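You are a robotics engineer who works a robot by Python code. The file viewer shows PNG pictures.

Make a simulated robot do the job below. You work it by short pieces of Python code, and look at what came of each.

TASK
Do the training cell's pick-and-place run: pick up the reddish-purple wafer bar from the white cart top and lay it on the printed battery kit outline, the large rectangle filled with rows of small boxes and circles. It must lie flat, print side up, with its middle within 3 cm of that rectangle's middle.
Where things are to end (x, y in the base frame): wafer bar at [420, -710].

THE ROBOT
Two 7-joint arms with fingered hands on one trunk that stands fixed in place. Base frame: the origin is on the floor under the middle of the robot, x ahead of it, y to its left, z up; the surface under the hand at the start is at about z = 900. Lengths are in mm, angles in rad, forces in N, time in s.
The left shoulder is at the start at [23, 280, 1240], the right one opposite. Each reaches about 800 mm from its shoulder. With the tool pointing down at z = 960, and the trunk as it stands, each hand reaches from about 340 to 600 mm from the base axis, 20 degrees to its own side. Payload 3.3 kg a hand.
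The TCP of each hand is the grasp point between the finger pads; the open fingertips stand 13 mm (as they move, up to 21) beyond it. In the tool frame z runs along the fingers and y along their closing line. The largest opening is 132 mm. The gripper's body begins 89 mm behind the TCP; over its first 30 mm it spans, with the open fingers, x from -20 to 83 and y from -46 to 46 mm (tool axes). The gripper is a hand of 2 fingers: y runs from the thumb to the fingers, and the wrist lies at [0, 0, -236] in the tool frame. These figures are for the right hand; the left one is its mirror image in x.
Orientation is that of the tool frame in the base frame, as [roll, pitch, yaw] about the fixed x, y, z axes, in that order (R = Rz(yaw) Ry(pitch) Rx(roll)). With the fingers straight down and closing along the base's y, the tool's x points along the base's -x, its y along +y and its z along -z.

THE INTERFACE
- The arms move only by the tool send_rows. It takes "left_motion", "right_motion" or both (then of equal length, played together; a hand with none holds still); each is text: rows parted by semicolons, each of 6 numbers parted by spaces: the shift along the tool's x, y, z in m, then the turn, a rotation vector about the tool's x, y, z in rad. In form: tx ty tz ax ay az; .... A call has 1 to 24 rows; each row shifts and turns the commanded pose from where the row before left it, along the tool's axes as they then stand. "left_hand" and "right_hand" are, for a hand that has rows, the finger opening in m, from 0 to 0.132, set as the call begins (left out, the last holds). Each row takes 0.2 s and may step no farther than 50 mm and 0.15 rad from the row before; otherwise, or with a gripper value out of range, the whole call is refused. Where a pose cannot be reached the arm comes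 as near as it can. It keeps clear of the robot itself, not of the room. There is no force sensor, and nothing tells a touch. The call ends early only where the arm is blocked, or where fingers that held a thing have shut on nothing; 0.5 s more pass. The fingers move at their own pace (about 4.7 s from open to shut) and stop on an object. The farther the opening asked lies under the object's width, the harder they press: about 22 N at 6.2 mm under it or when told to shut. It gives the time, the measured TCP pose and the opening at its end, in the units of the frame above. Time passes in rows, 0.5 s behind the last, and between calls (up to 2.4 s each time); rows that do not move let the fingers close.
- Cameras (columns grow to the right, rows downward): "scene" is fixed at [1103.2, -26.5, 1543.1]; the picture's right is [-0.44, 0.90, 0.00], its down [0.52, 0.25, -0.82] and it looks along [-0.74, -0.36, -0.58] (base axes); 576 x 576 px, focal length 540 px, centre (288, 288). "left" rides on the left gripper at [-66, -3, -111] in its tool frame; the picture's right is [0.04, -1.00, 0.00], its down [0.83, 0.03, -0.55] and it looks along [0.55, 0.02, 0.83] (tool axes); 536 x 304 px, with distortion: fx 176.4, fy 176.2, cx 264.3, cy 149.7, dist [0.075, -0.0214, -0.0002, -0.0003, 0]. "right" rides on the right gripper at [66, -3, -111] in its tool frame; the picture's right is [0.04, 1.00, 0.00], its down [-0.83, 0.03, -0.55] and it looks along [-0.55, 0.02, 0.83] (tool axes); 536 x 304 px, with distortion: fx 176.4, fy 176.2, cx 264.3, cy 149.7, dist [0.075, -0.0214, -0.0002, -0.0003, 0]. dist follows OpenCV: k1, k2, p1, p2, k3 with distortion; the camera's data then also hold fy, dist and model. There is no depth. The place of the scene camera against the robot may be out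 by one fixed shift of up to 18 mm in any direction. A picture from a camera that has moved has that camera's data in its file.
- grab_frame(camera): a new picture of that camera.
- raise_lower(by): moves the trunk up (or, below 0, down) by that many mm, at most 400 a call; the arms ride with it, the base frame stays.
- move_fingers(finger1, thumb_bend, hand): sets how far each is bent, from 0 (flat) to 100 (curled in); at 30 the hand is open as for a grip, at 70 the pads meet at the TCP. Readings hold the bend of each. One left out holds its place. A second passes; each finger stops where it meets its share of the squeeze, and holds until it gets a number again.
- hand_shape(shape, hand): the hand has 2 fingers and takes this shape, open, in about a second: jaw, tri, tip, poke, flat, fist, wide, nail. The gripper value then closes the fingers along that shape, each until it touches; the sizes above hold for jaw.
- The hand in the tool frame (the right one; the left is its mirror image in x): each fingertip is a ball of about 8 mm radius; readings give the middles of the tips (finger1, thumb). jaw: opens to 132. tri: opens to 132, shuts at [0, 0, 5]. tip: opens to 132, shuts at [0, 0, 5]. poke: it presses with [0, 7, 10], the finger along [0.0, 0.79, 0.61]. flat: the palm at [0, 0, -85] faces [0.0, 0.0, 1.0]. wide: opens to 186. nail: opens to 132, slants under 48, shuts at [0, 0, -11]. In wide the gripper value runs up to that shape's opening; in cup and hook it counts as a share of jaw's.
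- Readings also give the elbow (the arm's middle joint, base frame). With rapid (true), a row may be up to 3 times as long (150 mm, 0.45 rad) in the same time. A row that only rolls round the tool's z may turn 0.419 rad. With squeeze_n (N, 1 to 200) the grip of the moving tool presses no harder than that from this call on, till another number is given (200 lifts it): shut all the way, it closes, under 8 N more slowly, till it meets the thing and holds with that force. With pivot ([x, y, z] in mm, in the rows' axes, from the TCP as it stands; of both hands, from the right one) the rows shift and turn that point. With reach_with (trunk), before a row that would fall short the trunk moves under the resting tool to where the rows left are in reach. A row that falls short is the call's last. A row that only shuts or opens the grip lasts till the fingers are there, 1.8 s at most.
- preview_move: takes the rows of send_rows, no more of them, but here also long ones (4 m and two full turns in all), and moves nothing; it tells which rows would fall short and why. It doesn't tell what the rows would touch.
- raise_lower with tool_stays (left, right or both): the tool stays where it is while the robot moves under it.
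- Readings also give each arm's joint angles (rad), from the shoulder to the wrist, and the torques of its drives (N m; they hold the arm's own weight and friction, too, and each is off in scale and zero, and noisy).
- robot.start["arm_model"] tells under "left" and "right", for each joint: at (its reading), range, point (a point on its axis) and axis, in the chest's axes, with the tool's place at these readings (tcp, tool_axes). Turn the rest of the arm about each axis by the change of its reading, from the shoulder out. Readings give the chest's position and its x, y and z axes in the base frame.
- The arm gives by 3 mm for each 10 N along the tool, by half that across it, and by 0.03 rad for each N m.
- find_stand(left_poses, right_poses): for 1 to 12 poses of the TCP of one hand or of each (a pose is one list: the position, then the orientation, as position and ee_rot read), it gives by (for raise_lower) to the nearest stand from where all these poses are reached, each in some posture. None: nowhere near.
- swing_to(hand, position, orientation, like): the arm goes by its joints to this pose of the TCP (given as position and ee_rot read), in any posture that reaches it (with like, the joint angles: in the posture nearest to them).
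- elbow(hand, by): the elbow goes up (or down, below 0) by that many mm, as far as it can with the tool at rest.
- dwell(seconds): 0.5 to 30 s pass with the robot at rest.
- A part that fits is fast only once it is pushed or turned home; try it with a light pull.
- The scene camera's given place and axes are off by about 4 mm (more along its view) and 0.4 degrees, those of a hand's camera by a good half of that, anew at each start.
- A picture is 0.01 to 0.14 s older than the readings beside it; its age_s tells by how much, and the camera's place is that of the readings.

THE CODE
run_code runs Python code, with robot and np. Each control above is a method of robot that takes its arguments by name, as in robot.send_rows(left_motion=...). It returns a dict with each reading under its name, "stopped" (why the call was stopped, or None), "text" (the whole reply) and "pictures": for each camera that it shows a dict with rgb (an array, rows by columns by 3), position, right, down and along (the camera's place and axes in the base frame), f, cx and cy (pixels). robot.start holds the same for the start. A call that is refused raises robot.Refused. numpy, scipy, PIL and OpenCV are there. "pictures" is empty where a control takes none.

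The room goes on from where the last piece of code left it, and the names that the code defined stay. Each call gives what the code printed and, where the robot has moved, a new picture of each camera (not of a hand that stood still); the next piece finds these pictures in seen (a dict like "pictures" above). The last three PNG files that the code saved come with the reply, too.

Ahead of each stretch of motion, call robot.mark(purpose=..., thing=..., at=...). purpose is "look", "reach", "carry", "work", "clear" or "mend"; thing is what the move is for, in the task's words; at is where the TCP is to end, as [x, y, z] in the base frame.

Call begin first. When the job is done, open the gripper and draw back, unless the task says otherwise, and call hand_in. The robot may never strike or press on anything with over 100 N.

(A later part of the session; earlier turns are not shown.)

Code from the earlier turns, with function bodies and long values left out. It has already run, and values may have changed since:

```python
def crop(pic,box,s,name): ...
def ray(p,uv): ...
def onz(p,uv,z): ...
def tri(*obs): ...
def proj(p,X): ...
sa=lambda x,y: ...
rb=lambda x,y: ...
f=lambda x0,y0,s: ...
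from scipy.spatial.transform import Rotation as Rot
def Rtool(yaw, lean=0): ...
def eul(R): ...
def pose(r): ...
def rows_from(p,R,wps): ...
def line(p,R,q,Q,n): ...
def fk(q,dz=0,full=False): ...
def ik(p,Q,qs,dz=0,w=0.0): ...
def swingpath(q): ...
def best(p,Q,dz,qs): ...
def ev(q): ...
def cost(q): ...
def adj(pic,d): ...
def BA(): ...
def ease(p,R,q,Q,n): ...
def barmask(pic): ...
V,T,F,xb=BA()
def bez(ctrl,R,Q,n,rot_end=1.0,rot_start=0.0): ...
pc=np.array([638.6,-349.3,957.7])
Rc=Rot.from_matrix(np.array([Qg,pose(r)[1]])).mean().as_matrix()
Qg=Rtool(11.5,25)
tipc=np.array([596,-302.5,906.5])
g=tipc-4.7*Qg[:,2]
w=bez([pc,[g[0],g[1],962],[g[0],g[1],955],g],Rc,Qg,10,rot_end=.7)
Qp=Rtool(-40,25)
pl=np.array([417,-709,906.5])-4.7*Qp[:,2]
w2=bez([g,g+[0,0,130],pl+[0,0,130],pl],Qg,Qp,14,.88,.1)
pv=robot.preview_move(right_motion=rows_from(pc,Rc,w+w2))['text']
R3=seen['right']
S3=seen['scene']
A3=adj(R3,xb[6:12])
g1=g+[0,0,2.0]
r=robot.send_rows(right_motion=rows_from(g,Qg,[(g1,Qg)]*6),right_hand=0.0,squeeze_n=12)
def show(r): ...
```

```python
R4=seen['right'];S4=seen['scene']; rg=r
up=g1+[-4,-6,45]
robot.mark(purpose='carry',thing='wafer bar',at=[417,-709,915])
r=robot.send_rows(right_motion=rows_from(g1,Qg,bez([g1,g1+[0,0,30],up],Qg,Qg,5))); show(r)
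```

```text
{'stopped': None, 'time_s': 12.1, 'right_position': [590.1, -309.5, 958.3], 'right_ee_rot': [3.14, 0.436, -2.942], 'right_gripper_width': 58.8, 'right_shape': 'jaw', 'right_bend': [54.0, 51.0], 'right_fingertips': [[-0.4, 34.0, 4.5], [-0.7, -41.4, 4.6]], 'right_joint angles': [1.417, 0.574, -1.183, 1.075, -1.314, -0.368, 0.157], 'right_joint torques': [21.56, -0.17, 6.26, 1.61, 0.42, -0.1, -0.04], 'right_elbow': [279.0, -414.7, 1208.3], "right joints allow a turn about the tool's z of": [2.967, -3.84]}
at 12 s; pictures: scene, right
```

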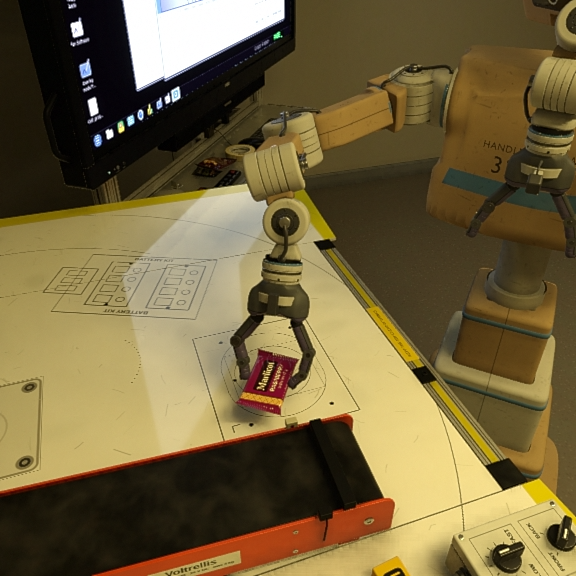

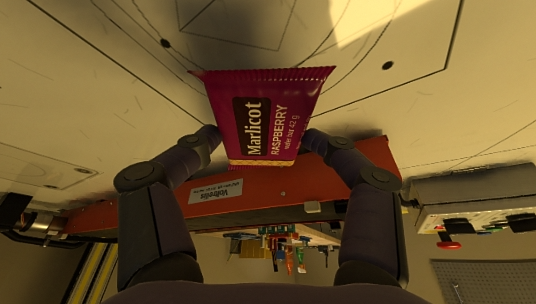

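```python
off=Qg.T@np.array([2,-3.5,0]); tgt=np.array([417,-709,914.6])
for yaw in (-69,-45,-30):
    Qp=Rtool(yaw,25); pl=tgt-Qp@off
    w=bez([up,up+[-40,-90,15],pl+[25,55,70],pl+[0,0,60],pl+[0,0,6]],Qg,Qp,19,.95,0)+[(pl+[0,0,2],Qp),(pl,Qp)]
    back=pl-Qp[:,2]*100
    pv=robot.preview_move(right_motion=rows_from(up,Qg,w+line(pl,Qp,back,Qp,3)))['text']; print(yaw,pv)
    rr=np.array([[float(v) for v in s.split()] for s in rows_from(up,Qg,w).split(';')]); print(np.linalg.norm(rr[:,:3],axis=1).max(),np.linalg.norm(rr[:,3:],axis=1).max())
    if pv.startswith('every'):
        robot.mark(purpose='carry',thing='wafer bar',at=pl.round().tolist())
        r=robot.send_rows(right_motion=rows_from(up,Qg,w)); print(pl); show(r); break
```

```text
-69 every row is in reach
right fingertips at the last pose, as now bent (base frame): [[437.0, -657.0, 1000.0], [367.0, -683.0, 1000.0]]
0.03427313962857795 0.110824993570945
[ 420.12 -706.45  914.6 ]
{'stopped': None, 'time_s': 16.5, 'right_position': [418.6, -705.5, 914.1], 'right_ee_rot': [3.141, 0.438, 1.937], 'right_gripper_width': 58.5, 'right_shape': 'jaw', 'right_bend': [54.0, 51.0], 'right_fingertips': [[-0.4, 34.0, 4.5], [-0.7, -41.4, 4.6]], 'right_joint angles': [1.506, 1.103, -1.648, 0.867, -1.18, -0.291, 0.944], 'right_joint torques': [12.71, 0.8, 4.73, -0.74, 0.08, -0.02, -0.09], 'right_elbow': [177.4, -528.9, 1225.0], "right joints allow a turn about the tool's z of": [2.269, -4.189]}
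at 16 s; pictures: scene, right
```

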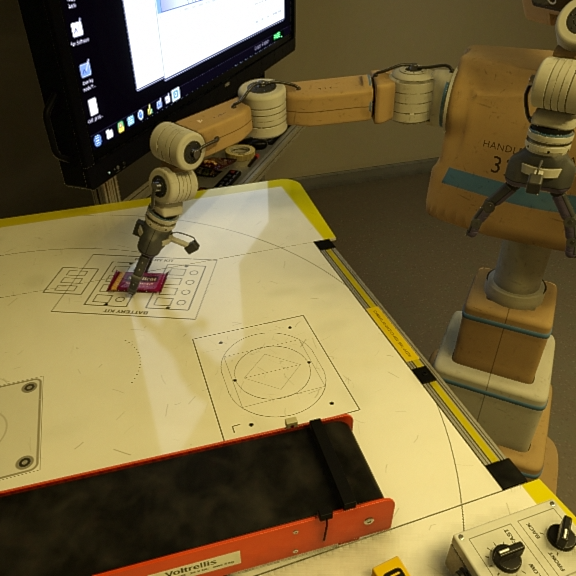

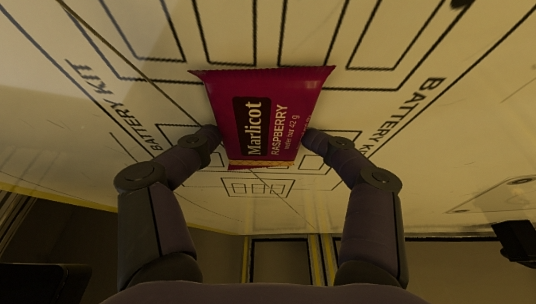

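```python
back=pl-Qp[:,2]*125
w=[(pl+[0,0,.4],Qp),(pl+[0,0,.8],Qp),(pl+[0,0,1.2],Qp),(pl+[0,0,1.6],Qp)]+bez([pl+[0,0,1.6],pl+[0,0,40],back],Qp,Qp,8)
pv=robot.preview_move(right_motion=rows_from(pl,Qp,w))['text']; print(pv)
if pv.startswith('every'):
    robot.mark(purpose='clear',thing='wafer bar',at=back.round().tolist())
    r=robot.send_rows(right_motion=rows_from(pl,Qp,w),right_hand=0.11); show(r)
```

```text
every row is in reach
right fingertips at the last pose, as now bent (base frame): [[433.0, -647.0, 1023.0], [363.0, -673.0, 1023.0]]
{'stopped': None, 'time_s': 20.4, 'right_position': [398.7, -658.0, 1028.5], 'right_ee_rot': [-3.141, 0.435, 1.94], 'right_gripper_width': 110.2, 'right_shape': 'jaw', 'right_bend': [37.0, 37.0], 'right_fingertips': [[0.1, 63.0, 5.3], [0.3, -63.2, 4.3]], 'right_joint angles': [2.164, 1.148, -2.154, 1.307, -1.468, -0.192, 1.297], 'right_joint torques': [13.3, -6.63, 6.64, -1.52, 0.04, -0.21, -0.1], 'right_elbow': [150.1, -537.2, 1306.1], "right joints allow a turn about the tool's z of": [1.571, -4.363]}
at 20 s; pictures: scene, right
```

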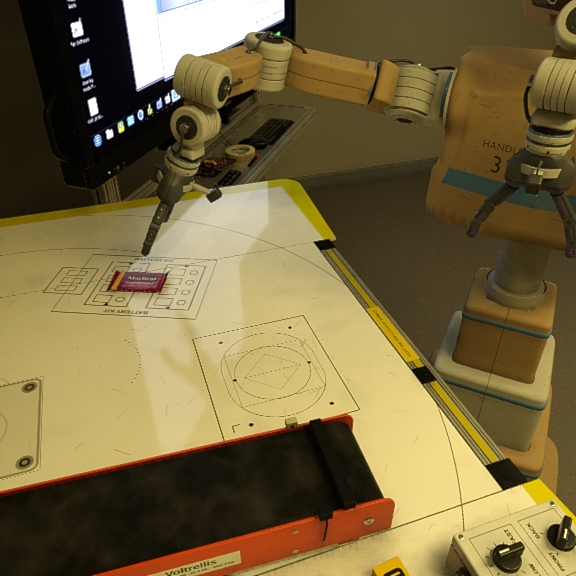

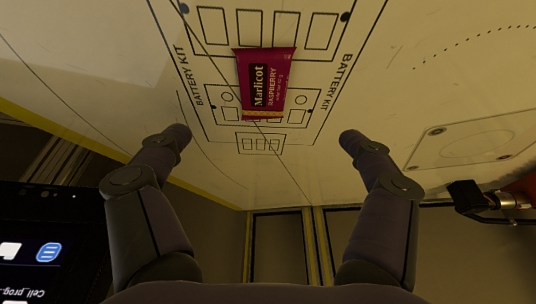

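```python
R5=robot.grab_frame(camera='right')['pictures']['right']; S5=robot.grab_frame(camera='scene')['pictures']['scene']
A5=adj(R5,xb[6:12]); B5=adj(S5,xb[:6]); mid=(T['k1']+T['k3'])/2
c=np.array([onz(A5,u,907) for u in [(232,48),(297,47),(282,118),(241,121)]]); print(c,c.mean(0),mid,np.linalg.norm((c.mean(0)-mid)[:2]))
c=np.array([onz(B5,u,907) for u in [(115,270),(168,273),(160,292),(106,291)]]); print(c.mean(0),np.linalg.norm((c.mean(0)-mid)[:2]))
crop(S5,(40,235,230,330),5,'a.png'); crop(R5,(150,0,390,170),4,'b.png')
```

```text
[[ 362.63 -671.26  907.  ]
 [ 425.45 -642.58  907.  ]
 [ 463.3  -746.88  907.  ]
 [ 404.92 -781.45  907.  ]] [ 414.07 -710.54  907.  ] [ 414.52 -710.12  897.48] 0.6138741086379844
[ 420.77 -708.91  907.  ] 6.371534487080031
at 20 s; pictures: a.png, b.png
```

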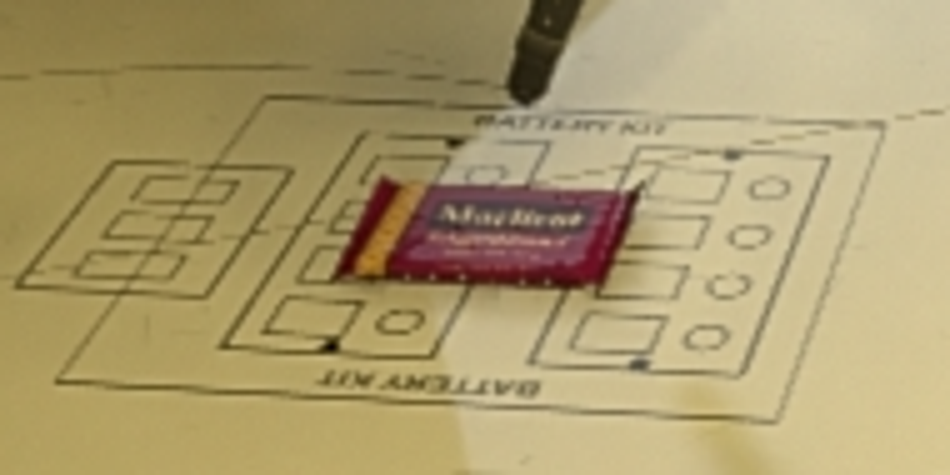

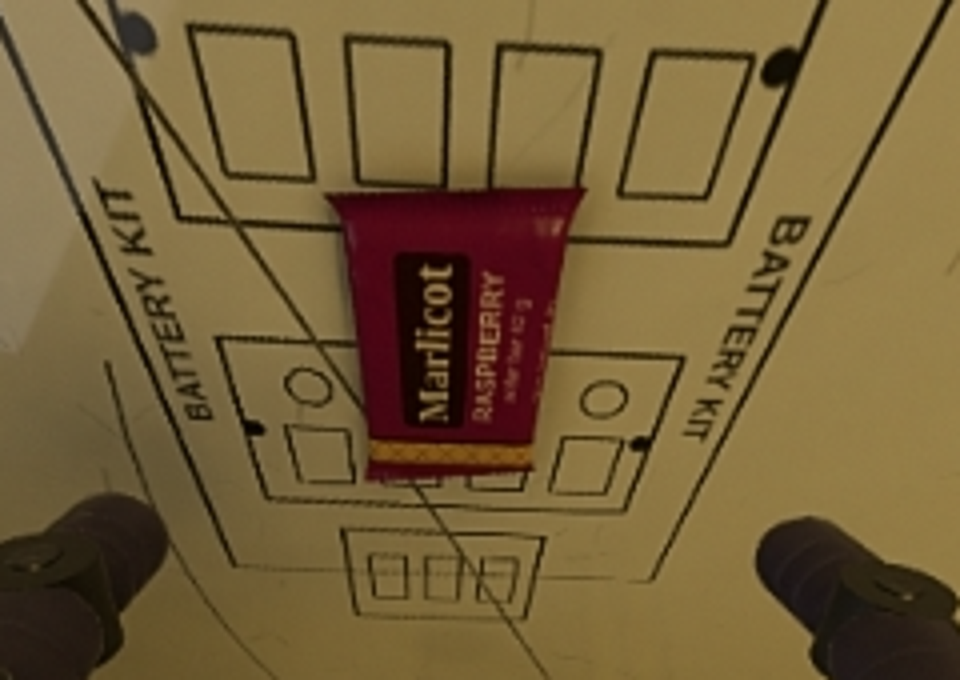

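Request:
hand_in()

```text
Handed in.
```

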